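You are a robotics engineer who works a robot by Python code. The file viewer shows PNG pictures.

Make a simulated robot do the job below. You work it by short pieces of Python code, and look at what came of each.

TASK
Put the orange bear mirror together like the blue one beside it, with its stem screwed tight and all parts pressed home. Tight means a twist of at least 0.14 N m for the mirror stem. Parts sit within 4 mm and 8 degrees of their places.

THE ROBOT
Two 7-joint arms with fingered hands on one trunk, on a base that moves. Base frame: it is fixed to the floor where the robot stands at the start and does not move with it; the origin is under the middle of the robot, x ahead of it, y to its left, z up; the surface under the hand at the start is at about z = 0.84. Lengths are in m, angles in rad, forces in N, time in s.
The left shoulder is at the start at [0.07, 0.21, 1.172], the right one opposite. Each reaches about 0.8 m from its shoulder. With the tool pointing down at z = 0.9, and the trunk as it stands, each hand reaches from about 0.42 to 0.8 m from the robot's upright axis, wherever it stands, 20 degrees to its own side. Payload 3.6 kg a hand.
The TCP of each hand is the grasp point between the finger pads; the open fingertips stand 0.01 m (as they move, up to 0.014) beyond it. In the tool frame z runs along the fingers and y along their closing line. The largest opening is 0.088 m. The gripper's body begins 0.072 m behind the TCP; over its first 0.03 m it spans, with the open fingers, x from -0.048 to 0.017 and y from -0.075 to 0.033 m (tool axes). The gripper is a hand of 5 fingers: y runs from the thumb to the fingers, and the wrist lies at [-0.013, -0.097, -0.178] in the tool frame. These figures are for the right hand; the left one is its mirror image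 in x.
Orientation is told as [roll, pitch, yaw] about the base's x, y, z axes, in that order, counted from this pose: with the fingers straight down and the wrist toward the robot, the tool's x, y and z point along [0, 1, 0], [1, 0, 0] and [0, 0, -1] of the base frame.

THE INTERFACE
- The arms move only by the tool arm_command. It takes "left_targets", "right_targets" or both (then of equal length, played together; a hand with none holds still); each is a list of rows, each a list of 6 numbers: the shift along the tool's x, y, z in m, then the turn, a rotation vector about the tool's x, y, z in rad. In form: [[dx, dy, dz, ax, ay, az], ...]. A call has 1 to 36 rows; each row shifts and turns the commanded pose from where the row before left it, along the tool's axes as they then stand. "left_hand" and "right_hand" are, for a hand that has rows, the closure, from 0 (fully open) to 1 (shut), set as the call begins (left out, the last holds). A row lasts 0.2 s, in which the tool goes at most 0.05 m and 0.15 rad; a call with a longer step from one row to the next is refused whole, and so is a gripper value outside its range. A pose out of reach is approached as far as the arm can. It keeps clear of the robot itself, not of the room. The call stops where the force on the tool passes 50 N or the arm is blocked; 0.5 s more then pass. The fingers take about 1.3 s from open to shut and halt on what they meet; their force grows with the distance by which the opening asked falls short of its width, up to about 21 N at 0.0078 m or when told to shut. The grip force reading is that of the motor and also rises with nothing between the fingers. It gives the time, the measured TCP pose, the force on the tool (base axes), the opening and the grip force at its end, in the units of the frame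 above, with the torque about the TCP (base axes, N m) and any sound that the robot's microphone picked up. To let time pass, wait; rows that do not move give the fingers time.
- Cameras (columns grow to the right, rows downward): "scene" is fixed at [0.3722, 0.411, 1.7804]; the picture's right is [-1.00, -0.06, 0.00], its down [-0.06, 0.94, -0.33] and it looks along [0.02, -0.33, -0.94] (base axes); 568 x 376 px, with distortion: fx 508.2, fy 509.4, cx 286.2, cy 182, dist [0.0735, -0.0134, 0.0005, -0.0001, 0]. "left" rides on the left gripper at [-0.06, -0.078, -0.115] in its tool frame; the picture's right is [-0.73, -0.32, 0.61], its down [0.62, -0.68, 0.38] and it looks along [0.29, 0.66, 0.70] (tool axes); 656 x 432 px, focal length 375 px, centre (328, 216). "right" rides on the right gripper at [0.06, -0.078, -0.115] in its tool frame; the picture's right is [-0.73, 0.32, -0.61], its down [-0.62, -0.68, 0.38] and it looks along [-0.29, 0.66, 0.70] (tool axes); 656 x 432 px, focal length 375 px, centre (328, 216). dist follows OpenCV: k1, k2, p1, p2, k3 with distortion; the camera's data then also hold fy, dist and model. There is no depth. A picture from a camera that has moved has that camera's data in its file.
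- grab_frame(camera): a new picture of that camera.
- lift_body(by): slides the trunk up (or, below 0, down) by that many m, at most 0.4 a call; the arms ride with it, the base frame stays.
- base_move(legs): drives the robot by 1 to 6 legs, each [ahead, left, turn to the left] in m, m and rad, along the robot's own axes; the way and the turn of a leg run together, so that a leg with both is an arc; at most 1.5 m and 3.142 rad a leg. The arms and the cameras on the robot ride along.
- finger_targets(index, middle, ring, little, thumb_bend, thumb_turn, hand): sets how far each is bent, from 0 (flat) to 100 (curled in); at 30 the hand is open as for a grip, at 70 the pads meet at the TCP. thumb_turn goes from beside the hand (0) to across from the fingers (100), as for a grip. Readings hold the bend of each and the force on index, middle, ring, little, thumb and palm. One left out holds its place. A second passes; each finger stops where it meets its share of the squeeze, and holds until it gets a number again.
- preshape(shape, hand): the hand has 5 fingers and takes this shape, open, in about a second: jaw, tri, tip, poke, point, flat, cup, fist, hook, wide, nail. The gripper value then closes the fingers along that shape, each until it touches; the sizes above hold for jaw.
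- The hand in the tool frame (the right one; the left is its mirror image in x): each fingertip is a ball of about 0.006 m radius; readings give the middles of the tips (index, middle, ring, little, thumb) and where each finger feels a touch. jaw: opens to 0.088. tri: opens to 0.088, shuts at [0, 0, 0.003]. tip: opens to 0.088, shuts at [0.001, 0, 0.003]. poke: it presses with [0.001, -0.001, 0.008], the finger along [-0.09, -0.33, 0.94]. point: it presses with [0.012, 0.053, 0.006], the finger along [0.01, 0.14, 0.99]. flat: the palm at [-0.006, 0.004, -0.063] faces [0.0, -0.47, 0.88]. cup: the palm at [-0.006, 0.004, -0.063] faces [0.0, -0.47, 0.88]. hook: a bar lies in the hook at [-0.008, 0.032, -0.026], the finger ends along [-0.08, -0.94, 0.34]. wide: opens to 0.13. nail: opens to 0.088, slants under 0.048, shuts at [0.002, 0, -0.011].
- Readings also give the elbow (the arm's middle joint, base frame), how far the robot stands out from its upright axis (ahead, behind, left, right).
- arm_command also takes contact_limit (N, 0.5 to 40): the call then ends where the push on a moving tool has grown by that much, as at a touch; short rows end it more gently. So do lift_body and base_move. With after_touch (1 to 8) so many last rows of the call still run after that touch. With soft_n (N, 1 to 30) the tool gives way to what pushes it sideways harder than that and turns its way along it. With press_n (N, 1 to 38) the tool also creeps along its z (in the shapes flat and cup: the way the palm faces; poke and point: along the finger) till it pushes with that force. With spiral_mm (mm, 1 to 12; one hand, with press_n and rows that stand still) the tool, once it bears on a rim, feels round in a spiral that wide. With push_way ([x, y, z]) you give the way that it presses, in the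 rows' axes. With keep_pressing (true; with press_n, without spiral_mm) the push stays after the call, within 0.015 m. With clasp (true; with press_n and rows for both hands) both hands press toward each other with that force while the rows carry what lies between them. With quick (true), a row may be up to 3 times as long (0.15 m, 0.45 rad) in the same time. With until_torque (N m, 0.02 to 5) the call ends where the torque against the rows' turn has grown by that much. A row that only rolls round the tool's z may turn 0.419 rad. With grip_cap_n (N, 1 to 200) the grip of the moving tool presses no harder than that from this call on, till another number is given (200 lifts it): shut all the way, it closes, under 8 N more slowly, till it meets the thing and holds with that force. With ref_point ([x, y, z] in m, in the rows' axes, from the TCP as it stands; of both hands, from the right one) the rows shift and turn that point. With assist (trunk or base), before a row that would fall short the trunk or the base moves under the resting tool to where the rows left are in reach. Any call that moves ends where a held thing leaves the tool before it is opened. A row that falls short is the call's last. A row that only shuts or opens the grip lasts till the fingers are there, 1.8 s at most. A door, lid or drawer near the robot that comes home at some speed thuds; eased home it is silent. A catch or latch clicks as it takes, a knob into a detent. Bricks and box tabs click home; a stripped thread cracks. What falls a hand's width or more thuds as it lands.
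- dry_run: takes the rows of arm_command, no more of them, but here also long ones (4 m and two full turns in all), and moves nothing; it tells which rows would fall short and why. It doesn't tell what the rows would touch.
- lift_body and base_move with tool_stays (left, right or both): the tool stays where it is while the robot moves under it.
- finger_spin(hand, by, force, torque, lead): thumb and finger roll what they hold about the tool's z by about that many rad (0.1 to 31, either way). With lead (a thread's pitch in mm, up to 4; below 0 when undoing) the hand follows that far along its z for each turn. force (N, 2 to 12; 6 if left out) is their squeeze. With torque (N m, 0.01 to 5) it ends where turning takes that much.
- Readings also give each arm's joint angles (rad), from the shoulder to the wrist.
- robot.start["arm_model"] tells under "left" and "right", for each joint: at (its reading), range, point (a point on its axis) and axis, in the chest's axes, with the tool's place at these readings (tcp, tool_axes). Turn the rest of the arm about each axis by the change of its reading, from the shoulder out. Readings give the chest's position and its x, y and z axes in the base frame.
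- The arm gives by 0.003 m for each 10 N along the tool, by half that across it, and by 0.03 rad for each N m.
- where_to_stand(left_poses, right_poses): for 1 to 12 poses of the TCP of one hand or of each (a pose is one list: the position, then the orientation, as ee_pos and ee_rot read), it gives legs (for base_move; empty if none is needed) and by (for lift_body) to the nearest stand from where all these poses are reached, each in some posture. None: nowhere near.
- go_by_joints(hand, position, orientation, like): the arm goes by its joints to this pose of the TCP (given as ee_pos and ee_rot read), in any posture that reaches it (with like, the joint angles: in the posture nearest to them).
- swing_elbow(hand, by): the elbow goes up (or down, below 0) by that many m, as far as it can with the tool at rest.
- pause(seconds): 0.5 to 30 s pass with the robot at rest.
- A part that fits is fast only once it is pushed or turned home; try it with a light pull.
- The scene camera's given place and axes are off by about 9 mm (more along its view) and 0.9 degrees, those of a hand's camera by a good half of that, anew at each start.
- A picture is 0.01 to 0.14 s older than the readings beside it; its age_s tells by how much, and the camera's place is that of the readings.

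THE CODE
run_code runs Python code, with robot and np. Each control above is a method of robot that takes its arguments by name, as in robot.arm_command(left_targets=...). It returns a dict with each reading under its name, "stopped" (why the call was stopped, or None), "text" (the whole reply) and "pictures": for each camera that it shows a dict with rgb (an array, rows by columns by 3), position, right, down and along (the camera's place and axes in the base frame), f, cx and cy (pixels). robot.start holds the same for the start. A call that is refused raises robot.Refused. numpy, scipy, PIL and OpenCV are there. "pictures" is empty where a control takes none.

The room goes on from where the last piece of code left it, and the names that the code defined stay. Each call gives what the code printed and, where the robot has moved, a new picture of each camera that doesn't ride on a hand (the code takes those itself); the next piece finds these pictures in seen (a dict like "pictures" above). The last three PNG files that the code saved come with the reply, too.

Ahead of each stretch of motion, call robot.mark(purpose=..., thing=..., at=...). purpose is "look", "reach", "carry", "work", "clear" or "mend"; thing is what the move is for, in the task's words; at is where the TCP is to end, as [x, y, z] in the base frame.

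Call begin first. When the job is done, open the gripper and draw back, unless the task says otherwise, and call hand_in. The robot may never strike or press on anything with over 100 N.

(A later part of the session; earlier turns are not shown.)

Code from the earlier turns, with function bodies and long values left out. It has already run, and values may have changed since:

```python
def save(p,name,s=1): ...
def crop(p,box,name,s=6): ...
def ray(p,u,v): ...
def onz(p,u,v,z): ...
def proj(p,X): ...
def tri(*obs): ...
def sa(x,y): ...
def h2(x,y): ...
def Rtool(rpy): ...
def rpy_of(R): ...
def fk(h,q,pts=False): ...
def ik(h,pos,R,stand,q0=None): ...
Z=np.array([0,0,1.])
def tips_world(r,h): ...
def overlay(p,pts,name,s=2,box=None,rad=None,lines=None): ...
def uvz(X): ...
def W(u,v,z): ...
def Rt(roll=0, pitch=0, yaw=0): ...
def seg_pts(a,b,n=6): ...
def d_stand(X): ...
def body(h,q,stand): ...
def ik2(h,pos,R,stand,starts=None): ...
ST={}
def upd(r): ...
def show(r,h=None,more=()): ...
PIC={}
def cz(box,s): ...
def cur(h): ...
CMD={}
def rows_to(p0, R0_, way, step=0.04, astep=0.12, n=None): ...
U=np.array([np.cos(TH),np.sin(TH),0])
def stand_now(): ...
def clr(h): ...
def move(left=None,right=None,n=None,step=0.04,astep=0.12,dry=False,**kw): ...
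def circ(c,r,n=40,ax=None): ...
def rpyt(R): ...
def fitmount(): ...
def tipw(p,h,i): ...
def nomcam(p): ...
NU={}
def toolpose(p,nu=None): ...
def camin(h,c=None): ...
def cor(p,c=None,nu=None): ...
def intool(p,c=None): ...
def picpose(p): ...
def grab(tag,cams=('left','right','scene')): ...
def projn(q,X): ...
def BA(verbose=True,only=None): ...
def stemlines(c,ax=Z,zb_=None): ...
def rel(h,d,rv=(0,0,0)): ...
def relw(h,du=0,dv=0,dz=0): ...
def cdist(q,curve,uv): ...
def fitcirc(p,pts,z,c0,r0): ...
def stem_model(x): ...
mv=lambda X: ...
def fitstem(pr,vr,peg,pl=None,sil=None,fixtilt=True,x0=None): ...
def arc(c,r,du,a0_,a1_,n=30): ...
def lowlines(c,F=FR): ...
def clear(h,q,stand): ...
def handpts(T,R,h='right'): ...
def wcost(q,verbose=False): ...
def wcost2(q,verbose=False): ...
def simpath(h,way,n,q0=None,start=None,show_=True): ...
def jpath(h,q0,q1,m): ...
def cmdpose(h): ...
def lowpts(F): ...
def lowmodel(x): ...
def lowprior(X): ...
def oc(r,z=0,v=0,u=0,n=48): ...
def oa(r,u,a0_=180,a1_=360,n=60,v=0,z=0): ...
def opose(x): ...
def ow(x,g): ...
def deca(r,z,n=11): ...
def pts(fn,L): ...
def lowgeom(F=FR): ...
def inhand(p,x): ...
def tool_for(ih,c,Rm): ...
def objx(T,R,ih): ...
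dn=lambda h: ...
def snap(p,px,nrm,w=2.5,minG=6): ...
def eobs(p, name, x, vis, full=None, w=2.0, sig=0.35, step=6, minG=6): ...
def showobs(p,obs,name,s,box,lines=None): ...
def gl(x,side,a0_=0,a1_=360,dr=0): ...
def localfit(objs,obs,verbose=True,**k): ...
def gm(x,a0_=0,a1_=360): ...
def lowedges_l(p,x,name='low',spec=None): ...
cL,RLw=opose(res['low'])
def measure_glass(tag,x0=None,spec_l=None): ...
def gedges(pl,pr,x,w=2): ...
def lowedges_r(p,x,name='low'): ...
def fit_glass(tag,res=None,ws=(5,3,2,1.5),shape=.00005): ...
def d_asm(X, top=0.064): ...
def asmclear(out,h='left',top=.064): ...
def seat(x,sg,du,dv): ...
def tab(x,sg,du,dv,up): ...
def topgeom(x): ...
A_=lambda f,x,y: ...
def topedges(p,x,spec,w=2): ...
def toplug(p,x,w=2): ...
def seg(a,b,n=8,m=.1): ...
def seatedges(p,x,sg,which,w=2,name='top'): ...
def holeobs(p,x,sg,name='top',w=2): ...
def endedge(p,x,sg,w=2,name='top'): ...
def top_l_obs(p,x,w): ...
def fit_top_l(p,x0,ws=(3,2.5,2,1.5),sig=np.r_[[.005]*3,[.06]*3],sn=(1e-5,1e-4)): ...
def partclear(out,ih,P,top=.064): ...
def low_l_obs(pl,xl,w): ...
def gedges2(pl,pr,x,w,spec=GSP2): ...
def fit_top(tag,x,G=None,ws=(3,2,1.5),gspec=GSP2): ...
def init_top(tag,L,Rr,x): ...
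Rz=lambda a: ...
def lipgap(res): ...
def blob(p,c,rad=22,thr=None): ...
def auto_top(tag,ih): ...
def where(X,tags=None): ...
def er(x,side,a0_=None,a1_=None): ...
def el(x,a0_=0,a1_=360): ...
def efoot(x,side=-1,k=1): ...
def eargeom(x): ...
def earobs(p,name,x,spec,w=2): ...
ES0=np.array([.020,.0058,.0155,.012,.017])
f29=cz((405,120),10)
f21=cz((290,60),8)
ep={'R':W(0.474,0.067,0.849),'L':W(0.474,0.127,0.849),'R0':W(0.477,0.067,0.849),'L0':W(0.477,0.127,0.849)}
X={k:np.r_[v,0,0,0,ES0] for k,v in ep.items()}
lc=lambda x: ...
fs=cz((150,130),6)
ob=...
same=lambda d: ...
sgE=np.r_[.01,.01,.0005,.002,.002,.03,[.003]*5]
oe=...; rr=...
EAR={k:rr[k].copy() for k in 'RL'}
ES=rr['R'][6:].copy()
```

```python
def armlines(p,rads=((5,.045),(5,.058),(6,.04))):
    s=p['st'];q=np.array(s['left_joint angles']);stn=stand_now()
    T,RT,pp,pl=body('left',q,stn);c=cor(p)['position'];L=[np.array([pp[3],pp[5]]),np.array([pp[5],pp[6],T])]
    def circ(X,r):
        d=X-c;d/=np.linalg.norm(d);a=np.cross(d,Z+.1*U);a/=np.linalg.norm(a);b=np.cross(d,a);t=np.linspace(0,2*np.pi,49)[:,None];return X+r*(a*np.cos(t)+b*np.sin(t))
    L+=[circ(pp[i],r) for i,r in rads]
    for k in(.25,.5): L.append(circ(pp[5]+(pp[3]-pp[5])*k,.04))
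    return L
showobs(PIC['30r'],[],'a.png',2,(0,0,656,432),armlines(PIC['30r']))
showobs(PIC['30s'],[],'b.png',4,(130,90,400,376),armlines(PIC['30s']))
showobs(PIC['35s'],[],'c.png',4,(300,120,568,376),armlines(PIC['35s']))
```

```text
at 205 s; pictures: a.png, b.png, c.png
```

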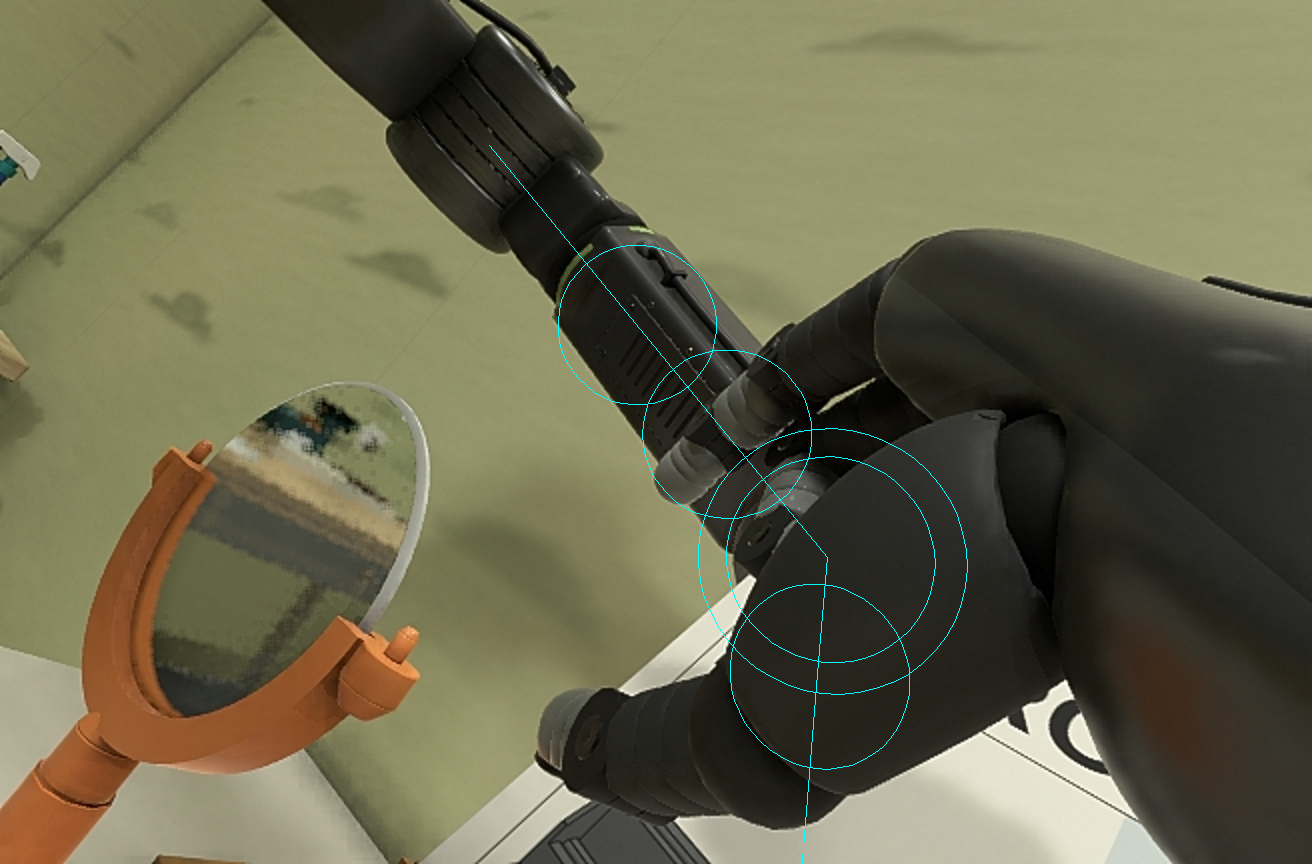

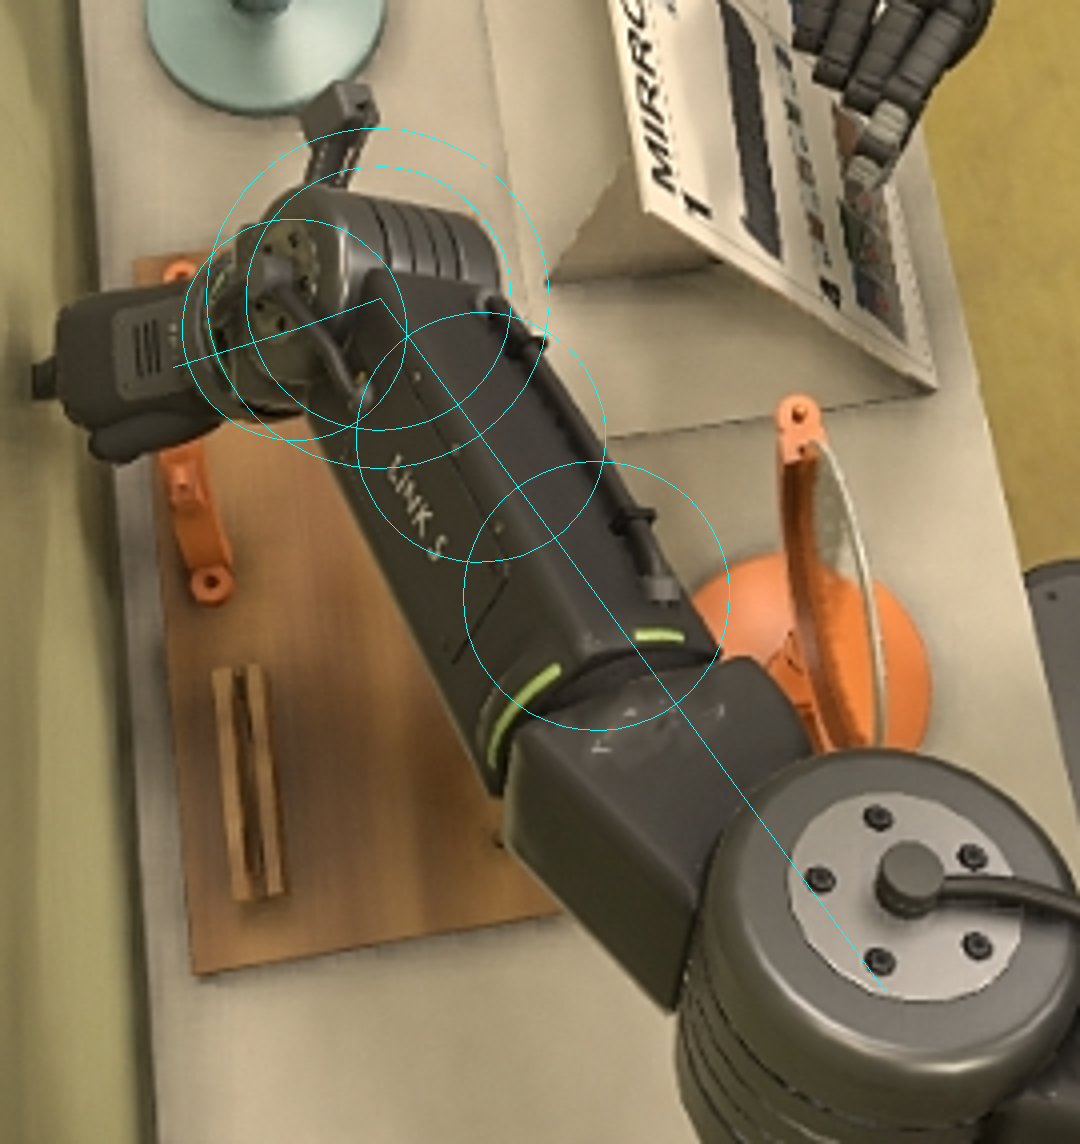

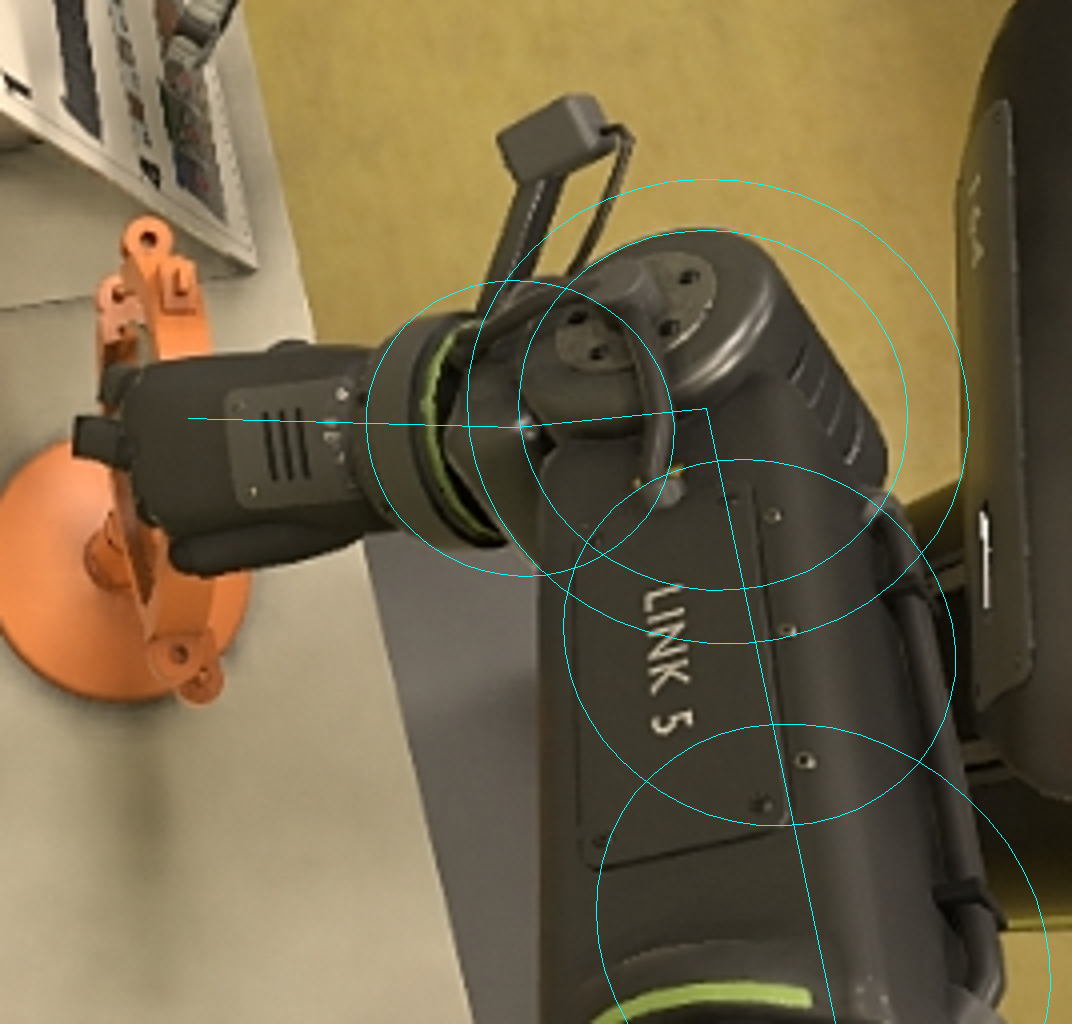

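```python
EARS_ON=[]
def d_asm2(X):
    q=RLw.T@(X-cL); r=np.hypot(q[1],q[2])
    d=[np.hypot(max(0,r-.0705),max(0,abs(q[0])-.009))]+[np.linalg.norm(q-[0,s*.0763,0])-.015 for s in(1,-1)]+[np.linalg.norm(q-[0,s*.0433,.062])-.012 for s in(1,-1)]
    d+=[np.hypot(max(0,np.hypot(q[1]-s*.0433,q[2]-.0797)-.0185),max(0,abs(q[0])-.006)) for s in EARS_ON]
    d+=[np.hypot(np.hypot(q[0],q[1]),max(0,q[2]+.07))-.014]
    return min(d)
def clear2(p,R,q):
    T,RT,pp,pl=body('left',q,stand_now())
    arm=min(d_asm2(X) for X in seg_pts(pp[3],pp[5],25))-.045
    wr=d_asm2(pp[5])-.05
    hand=min(d_asm2(X)-rr for X,rr in handpts(p,R,'left')[1:5]+handpts(p,R,'left')[6:])
    return np.round([arm,wr,hand],3),np.round(clear('left',q,stand_now()),3),uvz(pp[3]).round(2)
for k in 'RL':
  for roll,pit in[(0,10),(0,15),(0,20),(15,10),(15,15),(25,12),(-15,15),(-35,10),(-45,6),(-45,10)]:
    Rg=Rt(roll,pit,-2);g=EAR[k][:3]+Z*.018-Rg@[0,0,.003]
    out=simpath('left',[(g+W(0.04,0,.22),Rg),(g,Rg)],[3,4],show_=False)
    print(k,roll,pit,*clear2(*out[-1]),out[-1][2].round(1))
```

```text
R 0 10 [0.021 0.021 0.046] [0.043 0.025 0.031] [0.38 0.31 1.24] [ 1.6  0.1 -2.3  1.5  1.2 -1.   1.9]
R 0 15 [0.037 0.037 0.059] [0.048 0.03  0.039] [0.38 0.32 1.23] [ 1.6  0.1 -2.2  1.4  1.3 -1.   1.7]
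R 0 20 [0.05  0.054 0.072] [0.056 0.038 0.049] [0.38 0.32 1.23] [ 1.6  0.1 -2.2  1.3  1.4 -1.   1.6]
R 15 10 [0.017 0.031 0.045] [ 0.006 -0.012  0.037] [0.36 0.26 1.24] [ 1.7 -0.1 -2.3  1.3  1.4 -1.1  1.7]
R 15 15 [0.03  0.048 0.058] [ 0.016 -0.002  0.044] [0.36 0.26 1.23] [ 1.6 -0.1 -2.3  1.2  1.5 -1.1  1.5]
R 25 12 [0.016 0.045 0.054] [-0.005 -0.014  0.046] [0.34 0.23 1.23] [ 1.6 -0.2 -2.4  1.1  1.5 -1.2  1.4]
R -15 15 [0.035 0.038 0.06 ] [0.091 0.073 0.044] [0.39 0.37 1.22] [ 1.6  0.3 -2.2  1.5  1.1 -0.8  2. ]
R -35 10 [0.021 0.019 0.047] [0.143 0.125 0.076] [0.38 0.43 1.17] [ 1.4  0.5 -2.   1.7  0.5 -0.7  2.4]
R -45 6 [0.005 0.003 0.036] [0.167 0.149 0.098] [0.37 0.46 1.13] [ 1.2  0.6 -1.9  1.7  0.1 -0.6  2.6]
R -45 10 [0.013 0.011 0.046] [0.168 0.15  0.101] [0.37 0.46 1.14] [ 1.3  0.6 -1.9  1.7  0.3 -0.6  2.5]
L 0 10 [0.024 0.022 0.035] [0.099 0.081 0.053] [0.39 0.37 1.24] [ 1.7  0.3 -2.3  1.7  1.1 -1.   1.9]
L 0 15 [0.038 0.039 0.05 ] [0.102 0.084 0.059] [0.39 0.37 1.24] [ 1.7  0.3 -2.3  1.6  1.2 -0.9  1.8]
L 0 20 [0.053 0.057 0.064] [0.107 0.089 0.066] [0.39 0.37 1.24] [ 1.7  0.3 -2.2  1.5  1.3 -0.9  1.6]
L 15 10 [0.021 0.018 0.04 ] [0.054 0.036 0.041] [0.38 0.31 1.25] [ 1.7  0.1 -2.4  1.5  1.3 -1.1  1.7]
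L 15 15 [0.036 0.034 0.05 ] [0.059 0.041 0.047] [0.38 0.31 1.25] [ 1.7  0.1 -2.3  1.5  1.4 -1.1  1.6]
L 25 12 [0.019 0.025 0.048] [0.031 0.013 0.046] [0.37 0.28 1.25] [ 1.7 -0.  -2.4  1.4  1.4 -1.2  1.6]
L -15 15 [0.041 0.037 0.059] [0.147 0.129 0.086] [0.39 0.43 1.22] [ 1.6  0.5 -2.2  1.7  1.  -0.8  2. ]
L -35 10 [0.024 0.019 0.047] [0.201 0.183 0.131] [0.37 0.49 1.17] [ 1.4  0.7 -2.   1.8  0.4 -0.7  2.3]
L -45 6 [0.024 0.019 0.036] [0.225 0.203 0.155] [0.35 0.52 1.14] [ 1.2  0.8 -1.9  1.8  0.1 -0.6  2.5]
L -45 10 [0.031 0.026 0.047] [0.226 0.204 0.157] [0.35 0.52 1.14] [ 1.2  0.8 -1.9  1.8  0.2 -0.5  2.5]
at 205 s; pictures: none, as the robot has not moved
```

```python
RgE=Rt(-8,12,-2)
def ear_grasp(x,Rg=RgE): return x[:3]+Z*.018-Rg@np.array([0,-0.001,.003])
gE=ear_grasp(EAR['R'])
p0,R0=CMD['left']
way1=[(p0+Z*0.002,R0),(p0+Z*0.034,R0)]
way2=[(W(0.375,0.135,1.125),Rt(-12,3,0)),(W(0.45,0.11,1.105),Rt(-10,9,-1)),(W(0.492,0.085,1.03),Rt(-8,13,-2)),(gE+W(0.005,0,0.045),RgE)]
out=simpath('left',way1+way2+[(gE,RgE)],[1,1,2,2,3,3,1],show_=False)
for o in out: print(uvz(o[0]).round(3),*clear2(*o))
```

```text
[0.331 0.142 1.076] [0.142 0.137 0.001] [0.244 0.194 0.178] [0.32 0.41 1.42]
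[0.331 0.142 1.108] [0.17  0.165 0.029] [0.262 0.21  0.197] [0.31 0.43 1.44]
[0.353 0.139 1.117] [0.171 0.166 0.046] [0.253 0.201 0.187] [0.31 0.44 1.43]
[0.375 0.135 1.125] [0.176 0.171 0.064] [0.247 0.196 0.18 ] [0.31 0.45 1.43]
[0.412 0.122 1.115] [0.168 0.163 0.068] [0.221 0.172 0.153] [0.33 0.44 1.41]
[0.45  0.11  1.105] [0.17  0.165 0.089] [0.202 0.157 0.135] [0.34 0.43 1.39]
[0.464 0.102 1.08 ] [0.152 0.147 0.087] [0.178 0.136 0.111] [0.36 0.41 1.37]
[0.478 0.093 1.055] [0.138 0.133 0.093] [0.156 0.118 0.09 ] [0.36 0.4  1.36]
[0.492 0.085 1.03 ] [0.128 0.123 0.105] [0.137 0.105 0.074] [0.37 0.39 1.34]
[0.488 0.079 0.992] [0.095 0.09  0.083] [0.106 0.083 0.045] [0.38 0.37 1.31]
[0.485 0.073 0.953] [0.066 0.061 0.066] [0.081 0.063 0.019] [0.38 0.36 1.29]
[0.481 0.067 0.915] [0.043 0.038 0.061] [0.065 0.047 0.016] [0.39 0.35 1.26]
[0.476 0.067 0.87 ] [0.03  0.028 0.056] [0.068 0.05  0.034] [0.39 0.34 1.23]
at 205 s; pictures: none, as the robot has not moved
```

```python
RgE=Rt(-15,12,-2)
gE=ear_grasp(EAR['R'],RgE)
way2=[(W(0.375,0.138,1.125),Rt(-14,3,0)),(W(0.45,0.125,1.105),Rt(-15,9,-1)),(W(0.492,0.105,1.02),Rt(-15,13,-2)),(gE+W(0.006,0.009,0.04),RgE)]
out=simpath('left',way1+way2+[(gE,RgE)],[1,1,2,2,3,3,1],show_=False)
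for o in out[5:]: print(uvz(o[0]).round(3),*clear2(*o))
ok=min(min(clear2(*o)[1]) for o in out)>0.025
if ok:
    robot.mark(purpose="clear",thing="top frame half",at=list(map(float,way1[-1][0])))
    r=move(left=way1,n=[2,2],left_hand=0.62,grip_cap_n=12)
    robot.mark(purpose="reach",thing="ear",at=list(map(float,gE)))
    r=move(left=way2,n=[2,2,3,3])
    grab('46')
    print('actual',*clear2(*cur('left'),np.array(ST['left_joint angles'])))
    showobs(PIC['46l'],[],'a.png',3,(230,150,656,432),[ow(EAR[k],g) for k in'RL' for g in eargeom(EAR[k])]);crop(PIC['46r'],(0,60,420,432),'b.png',3)
```

```text
[0.45  0.125 1.105] [0.164 0.159 0.087] [0.218 0.173 0.15 ] [0.34 0.46 1.39]
[0.464 0.118 1.077] [0.143 0.138 0.086] [0.195 0.153 0.125] [0.36 0.45 1.37]
[0.478 0.112 1.048] [0.127 0.122 0.094] [0.174 0.138 0.105] [0.37 0.44 1.35]
[0.492 0.105 1.02 ] [0.116 0.111 0.098] [0.157 0.127 0.09 ] [0.38 0.43 1.32]
[0.489 0.095 0.983] [0.084 0.079 0.078] [0.13  0.108 0.064] [0.38 0.41 1.3 ]
[0.485 0.086 0.946] [0.058 0.053 0.067] [0.108 0.09  0.04 ] [0.39 0.4  1.27]
[0.482 0.076 0.91 ] [0.041 0.036 0.063] [0.094 0.076 0.033] [0.39 0.38 1.25]
[0.476 0.067 0.87 ] [0.028 0.029 0.052] [0.089 0.071 0.04 ] [0.39 0.37 1.22]
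t 206.4 stopped: None
left uvz [0.3303 0.1425 1.1068] rpy [-13.7  -0.3   1.1] F [0.1, 0.1, -0.5] M [0.01, -0.01, 0.03] gap 0.0318 grip 0.2 ff [0.0, 0.1, 0.0, 0.0, 0.0, 0.0] q [2.393, 0.407, -2.079, 2.473, 1.286, -1.208, 2.485]
  > left joints allow a turn about the tool's z of: [0.175, -1.92]
t 209.1 stopped: None
left uvz [0.4857 0.0793 0.9077] rpy [-14.7  12.1  -2.1] F [-0.3, -0.3, -0.5] M [-0.02, -0.04, 0.01] gap 0.0316 grip 0.1 ff [0.0, 0.1, 0.1, 0.1, 0.1, 0.0] q [1.686, 0.346, -2.171, 1.649, 1.059, -0.841, 1.988]
  > left joints allow a turn about the tool's z of: [2.269, -1.396]
actual [0.044 0.039 0.067] [0.095 0.077 0.036] [0.39 0.38 1.25]
at 209 s; pictures: scene, a.png, b.png
```

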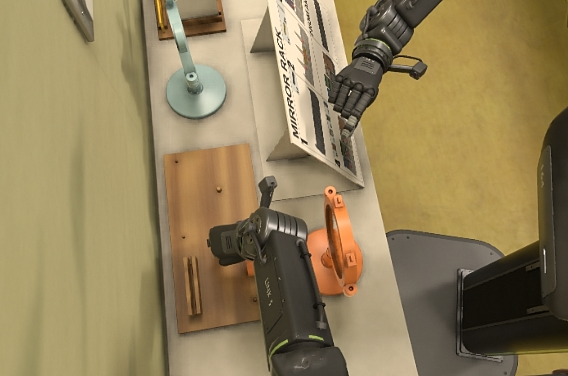

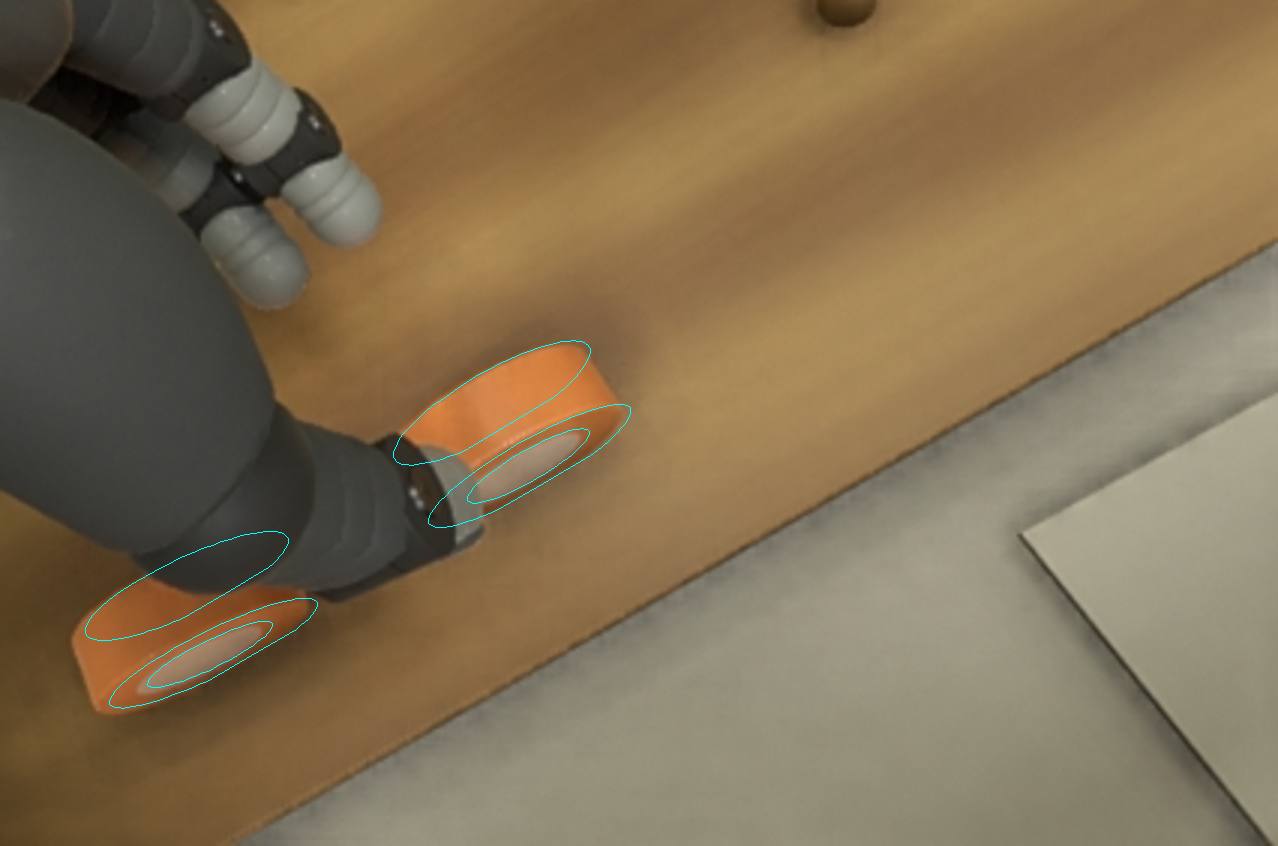

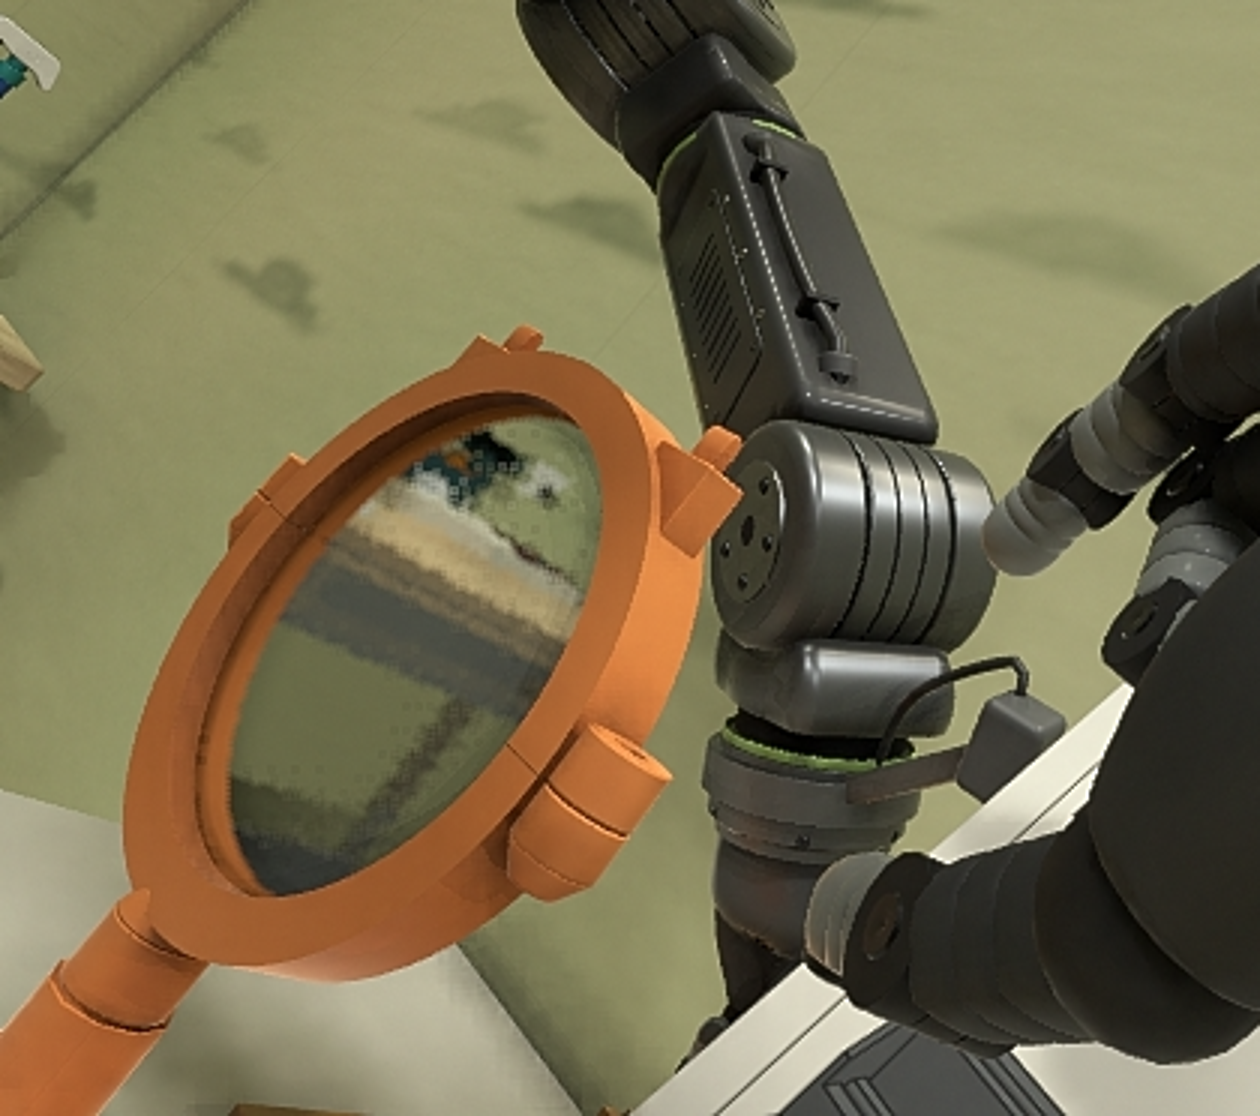

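```python
p=PIC['46l'];NU['46l']=np.zeros(6)
rr={k:EAR[k].copy() for k in'RL'}
def eside(p,name,x,ang,w):
    a=np.radians(ang);A=np.array([-x[7],x[6]*np.cos(a),x[8]+x[6]*np.sin(a)]);B=A+[2*x[7],0,0]
    return eobs(p,name,x,seg(A,B),seg(A,B,m=-.3),w=w,step=3)
def tangent_angles(p,x):
    c,Rm=opose(x);d=Rm.T@(cor(p)['position']-c)-[0,0,x[8]];a=np.degrees(np.arctan2(d[2],d[1]));b=np.degrees(np.arccos(x[6]/np.hypot(d[1],d[2])));return a-b,a+b
for w in(5,4,3,2,1.5):
    oe=earobs(p,'R',rr['R'],[('l',80,290),('b',40,170),('f',100,170),('foot',0,0)],w)+eside(p,'R',rr['R'],tangent_angles(p,rr['R'])[1],w)
    oe+=earobs(p,'L',rr['L'],[('l',0,360),('f',-45,20),('foot',0,0)],w)+eside(p,'L',rr['L'],tangent_angles(p,rr['L'])[0],w)
    rr,_,_=localfit({k:(np.r_[EAR[k][:6],ES],np.r_[.003,.003,.0005,.002,.002,.02,[1e-5]*5]) for k in'RL'},oe,sn=(.0005,.002),verbose=w<2,nu0={'46l':np.zeros(6)})
showobs(p,oe,'a.png',6,(240,240,460,400),[ow(rr[k],g) for k in'RL' for g in eargeom(rr[k])])
print(uvz(toolpose(p)[0]),uvz(CMD['left'][0]))
```

```text
cost 75.3
46l:0.9 46l:0.3 46l:0.5 46l:0.9 46l:0.1 46l:0.8 46l:0.4 46l:1.0 46l:0.2
R [0.4745 0.0675 0.8484] [-0.   -0.13 -1.33] [0.0185 0.0059 0.0159 0.011  0.0184] sd [0.56 0.51 0.56] [0.11 0.13 0.42]
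L [0.4745 0.1299 0.849 ] [ 0.   -0.12  0.65] [0.0185 0.0059 0.0159 0.011  0.0184] sd [0.54 0.65 0.5 ] [0.11 0.14 0.39]
nu {'46l': [0.0, -0.1, 0.7, -0.1, 1.1, -0.0]}
[0.4859 0.0783 0.9072] [0.4819 0.0762 0.9095]
at 209 s; pictures: a.png
```

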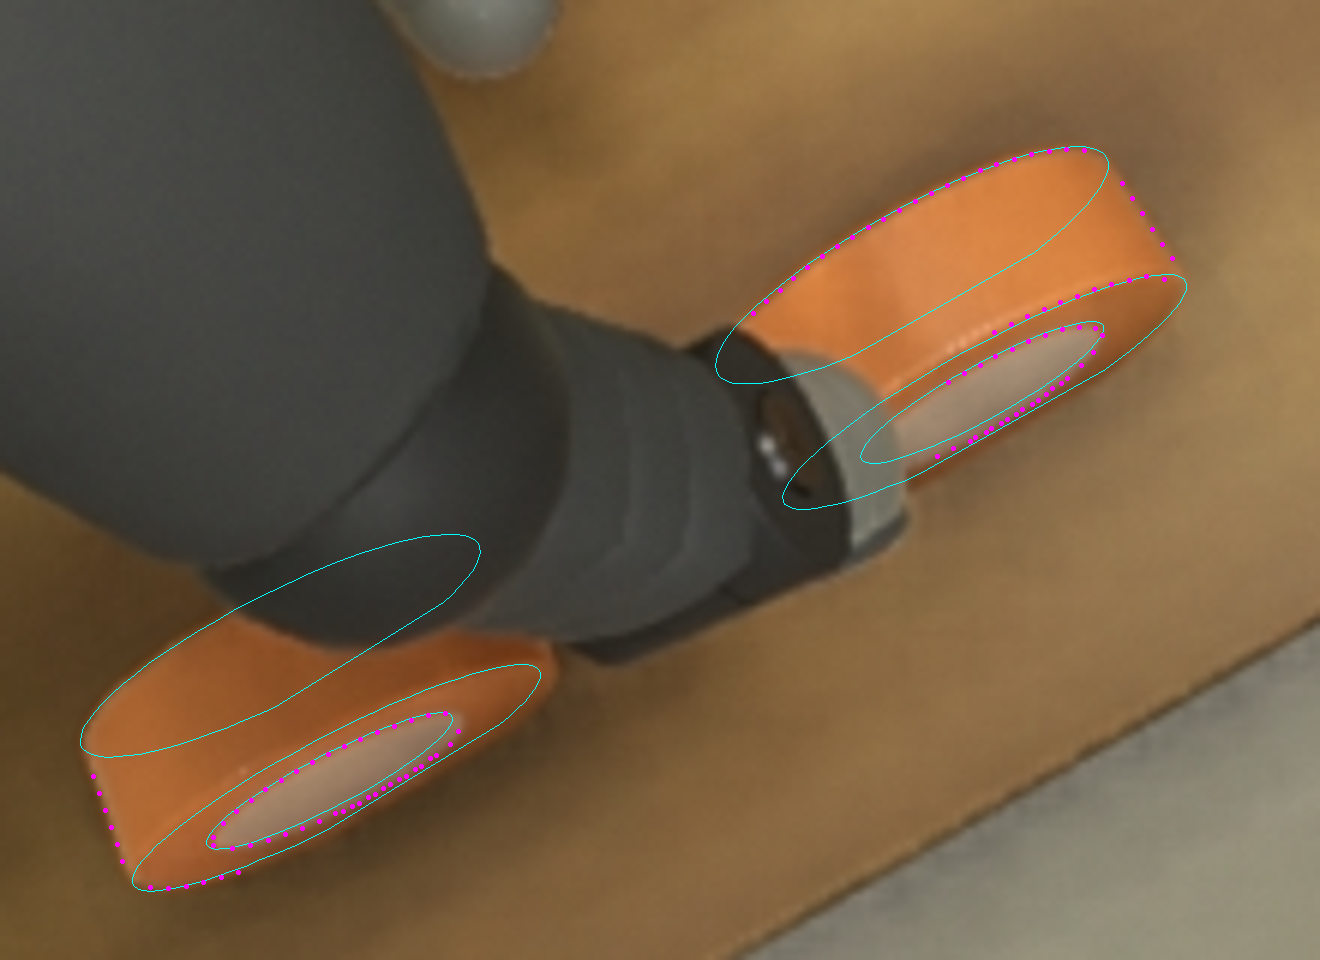

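```python
rr={k:EAR[k].copy() for k in'RL'};rr['R0']=np.r_[W(0.4769,0.0691,0.8489),0,0,0,ES];rr['L0']=np.r_[W(0.4773,0.1288,0.8491),0,0,0,ES];NU['46l']=np.zeros(6)
x00={k:v.copy() for k,v in rr.items()}
for w in(3,3,2,1.5,1.2):
    oe=earobs(p,'R',rr['R'],[('l',60,300),('b',40,170),('f',100,170)],min(w,2))+eside(p,'R',rr['R'],tangent_angles(p,rr['R'])[1],w)
    oe+=earobs(p,'L',rr['L'],[('l',0,360),('f',-45,0),('f',185,225)],min(w,2))+eside(p,'L',rr['L'],tangent_angles(p,rr['L'])[0],w+2*(w>2))
    for k,t in(('R','29l'),('L','29l'),('R0','21l'),('L0','21l')):
        oe+=earobs(PIC[t],k,rr[k],[('l',0,360),('b',30,130),('f',40,110),('f',-45,-15),('foot',0,0)]+([('f',175,225)] if k!='R0' else []),1.5)
    rr,_,_=localfit({k:(x00[k],np.r_[.003,.003,.0005,.002,.002,.01,[.001]*5]) for k in rr},oe,extra=same,sn=(.0015,.002),verbose=w<1.3,nu0={t:np.zeros(6) for t in('46l','29l','21l')})
showobs(p,oe,'a.png',6,(240,240,460,400),[ow(rr[k],g) for k in'RL' for g in eargeom(rr[k])])
print(uvz(toolpose(p)[0]),uvz(CMD['left'][0]))
```

```text
cost 18.7
46l:0.2 46l:0.3 46l:0.3 46l:0.1 46l:0.3 46l:0.1 46l:0.4 46l:0.1 29l:0.1 29l:0.1 29l:0.2 29l:0.1 29l:0.0 29l:0.2 29l:0.2 29l:0.1 29l:0.1 29l:0.2 29l:0.1 29l:0.1 21l:0.1 21l:0.2 21l:0.2 21l:0.0 21l:0.1 21l:0.1 21l:0.2 21l:0.2 21l:0.1 21l:0.1 21l:0.4
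R [0.4738 0.0675 0.8489] [ 0.    0.01 -0.32] [0.0184 0.0058 0.016  0.011  0.0182] sd [1.04 0.98 0.41] [0.11 0.11 0.31]
L [0.4739 0.1273 0.8494] [-0.   0.  -0.4] [0.0184 0.0058 0.016  0.011  0.0182] sd [1.02 1.01 0.42] [0.11 0.11 0.28]
R0 [0.4769 0.069  0.8489] [-0.   -0.02  0.03] [0.0184 0.0058 0.016  0.011  0.0182] sd [1.46 1.25 0.47] [0.11 0.11 0.51]
L0 [0.4772 0.1285 0.8493] [ 0.   -0.02 -0.08] [0.0184 0.0058 0.016  0.011  0.0182] sd [1.41 1.28 0.47] [0.11 0.11 0.49]
nu {'21l': [0.0, 0.1, -1.8, -0.0, 0.1, 0.0], '29l': [0.1, -0.2, -0.1, 0.0, -0.0, -0.0], '46l': [0.2, -0.2, -3.3, -0.0, -0.0, 0.0]}
[0.4861 0.0782 0.9033] [0.4819 0.0762 0.9095]
at 209 s; pictures: a.png
```

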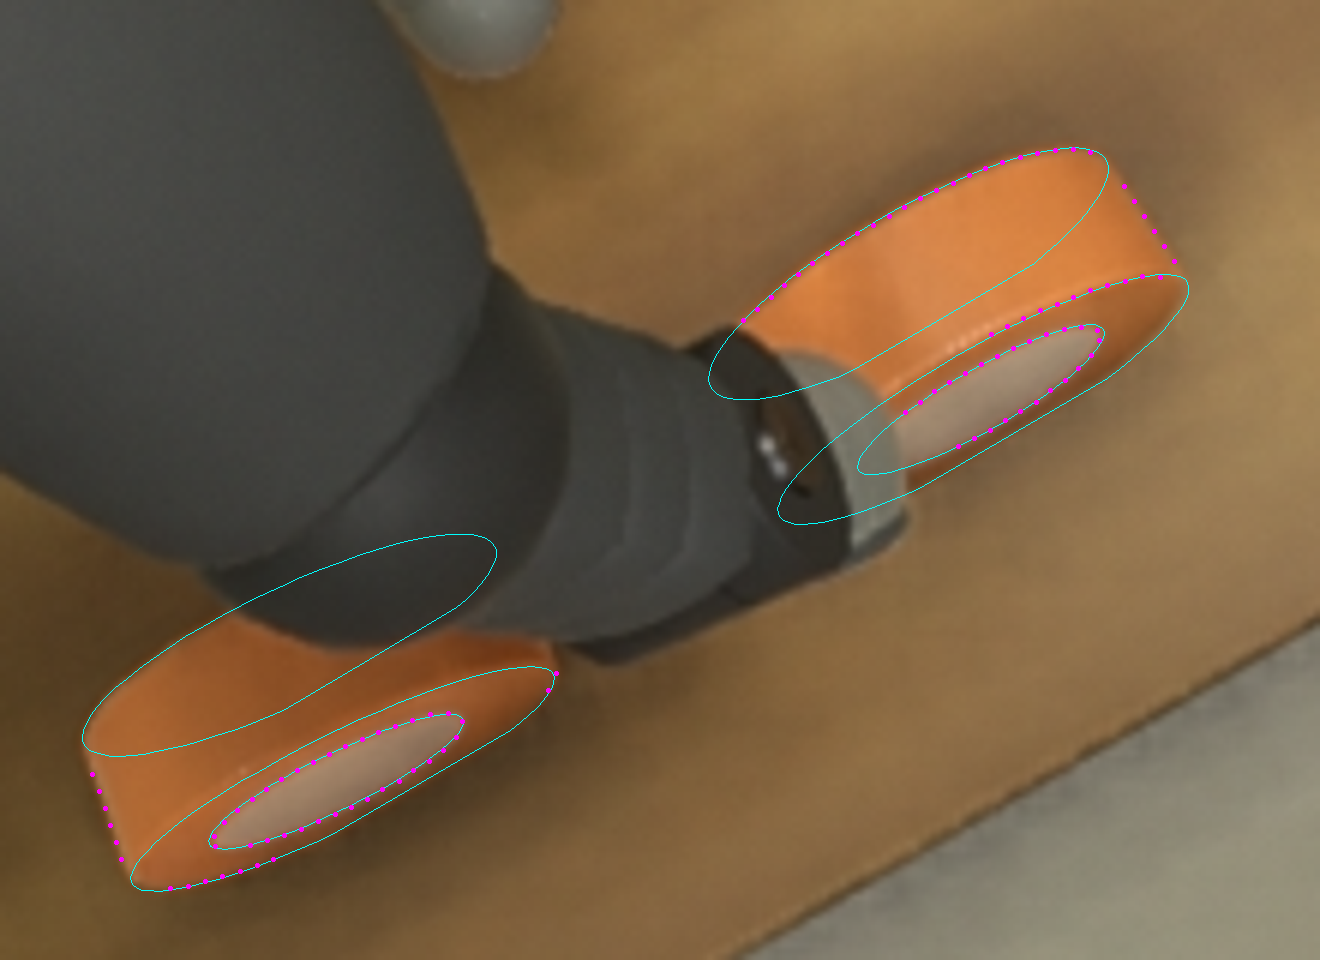

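```python
EAR={k:rr[k].copy() for k in'RL'};ES=rr['R'][6:].copy()
Tp,Rp=toolpose(PIC['46l']);CMD['left']=((Tp+CMD['left'][0])/2,CMD['left'][1])
gE=ear_grasp(EAR['R'],RgE)+Z*.0005
r=move(left=[(gE+W(0,0.001,0.02),RgE),(gE,RgE)],n=[2,3],contact_limit=3)
grab('47',('left','scene'));p=PIC['47l'];NU['47l']=np.zeros(6)
print('actual',*clear2(*cur('left'),np.array(ST['left_joint angles'])))
showobs(p,[],'a.png',5,(240,190,500,400),[ow(EAR[k],g) for k in'RL' for g in eargeom(EAR[k])])
```

```text
t 211.2 stopped: None
left uvz [0.4735 0.0684 0.8702] rpy [-14.9  12.2  -2.1] F [-0.3, -0.3, -0.7] M [0.01, 0.01, 0.01] gap 0.0316 grip 0.1 ff [0.0, 0.0, 0.0, 0.0, 0.0, 0.1] q [1.592, 0.297, -2.171, 1.597, 0.97, -0.838, 2.051]
  > left joints allow a turn about the tool's z of: [2.269, -1.396]
actual [0.026 0.026 0.05 ] [0.087 0.069 0.036] [0.39 0.37 1.22]
at 211 s; pictures: scene, a.png
```

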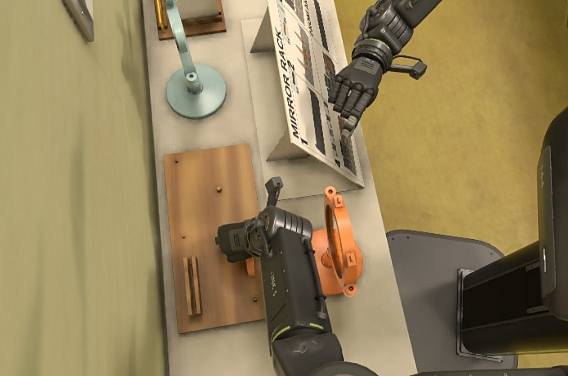

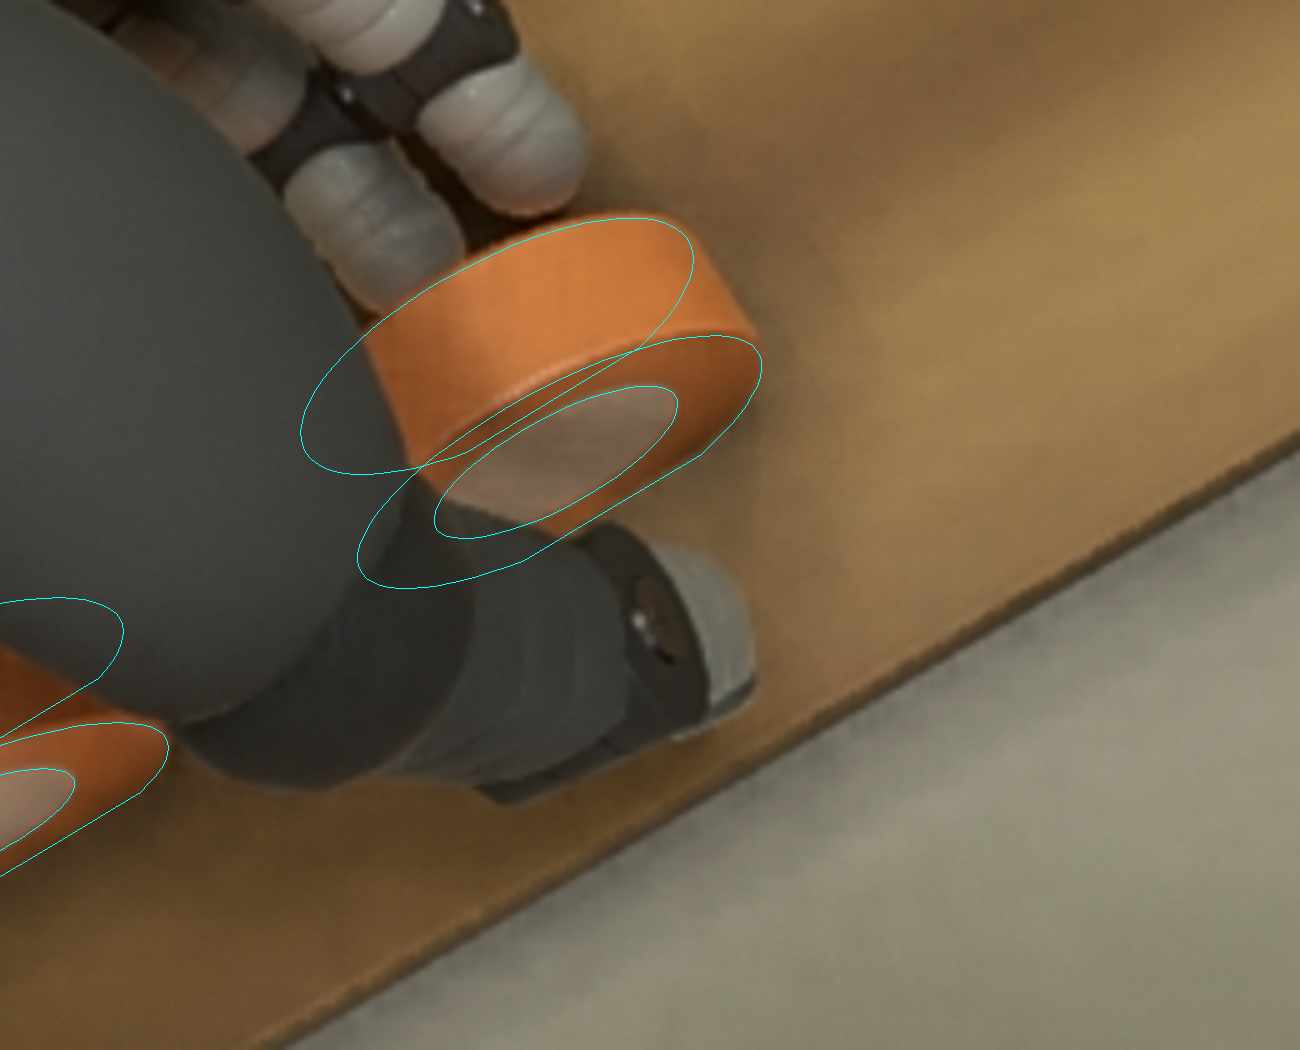

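```python
def ear_l_obs(p,name,x,w,spec=(('l',75,265),('b',85,170),('f',90,170),('f',195,230))):
    return earobs(p,name,x,spec,w)+eside(p,name,x,tangent_angles(p,x)[1],w)
def fit_ear_board(p,x0,other=None,ws=(3,2,1.5),spec=None):
    rr={'e':x0.copy()};NU[p['tag']]=np.zeros(6)
    if other is not None: rr['o']=other.copy()
    for w in ws:
        oe=ear_l_obs(p,'e',rr['e'],w) if spec is None else ear_l_obs(p,'e',rr['e'],w,spec)
        objs={'e':(np.r_[x0[:6],ES],np.r_[.0002,.0002,.0002,.002,.002,.01,[1e-5]*5])}
        if other is not None:
            oe+=earobs(p,'o',rr['o'],[('l',100,260),('f',130,230)],w);objs['o']=(np.r_[other[:6],ES],np.r_[.0002,.0002,.0002,.002,.002,.005,[1e-5]*5])
        rr,_,_=localfit(objs,oe,sn=(.003,.002),verbose=w==ws[-1],nu0={p['tag']:np.zeros(6)})
    showobs(p,oe,'a.png',5,(240,190,500,400),[ow(rr[k],g) for k in rr for g in eargeom(rr[k])])
    T,R=toolpose(p);print('grip point in tool',(R.T@(ow(rr['e'],[0,0,.018])-T)*1000).round(1))
    return rr['e']
xe=fit_ear_board(p,EAR['R'],EAR['L'])
print(ST['left_fingertips'])
```

```text
cost 17.0
47l:0.5 47l:0.3 47l:0.2 47l:0.4 47l:0.4 47l:0.4 47l:0.4
e [0.4738 0.0675 0.8489] [-0.01 -0.05 -0.11] [0.0184 0.0058 0.016  0.011  0.0182] sd [0.17 0.18 0.19] [0.11 0.11 0.36]
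o [0.4739 0.1272 0.8494] [-0.01 -0.   -0.09] [0.0184 0.0058 0.016  0.011  0.0182] sd [0.17 0.18 0.19] [0.11 0.11 0.31]
nu {'47l': [-0.2, 0.4, -0.5, -0.0, 0.1, -0.1]}
grip point in tool [ 0.4 -0.7  1. ]
[[-0.0084, 0.0229, 0.0044], [0.0074, 0.023, 0.0045], [0.02, -0.0064, -0.0465], [0.0314, -0.0068, -0.0518], [0.0006, -0.0228, 0.0025]]
at 211 s; pictures: a.png
```

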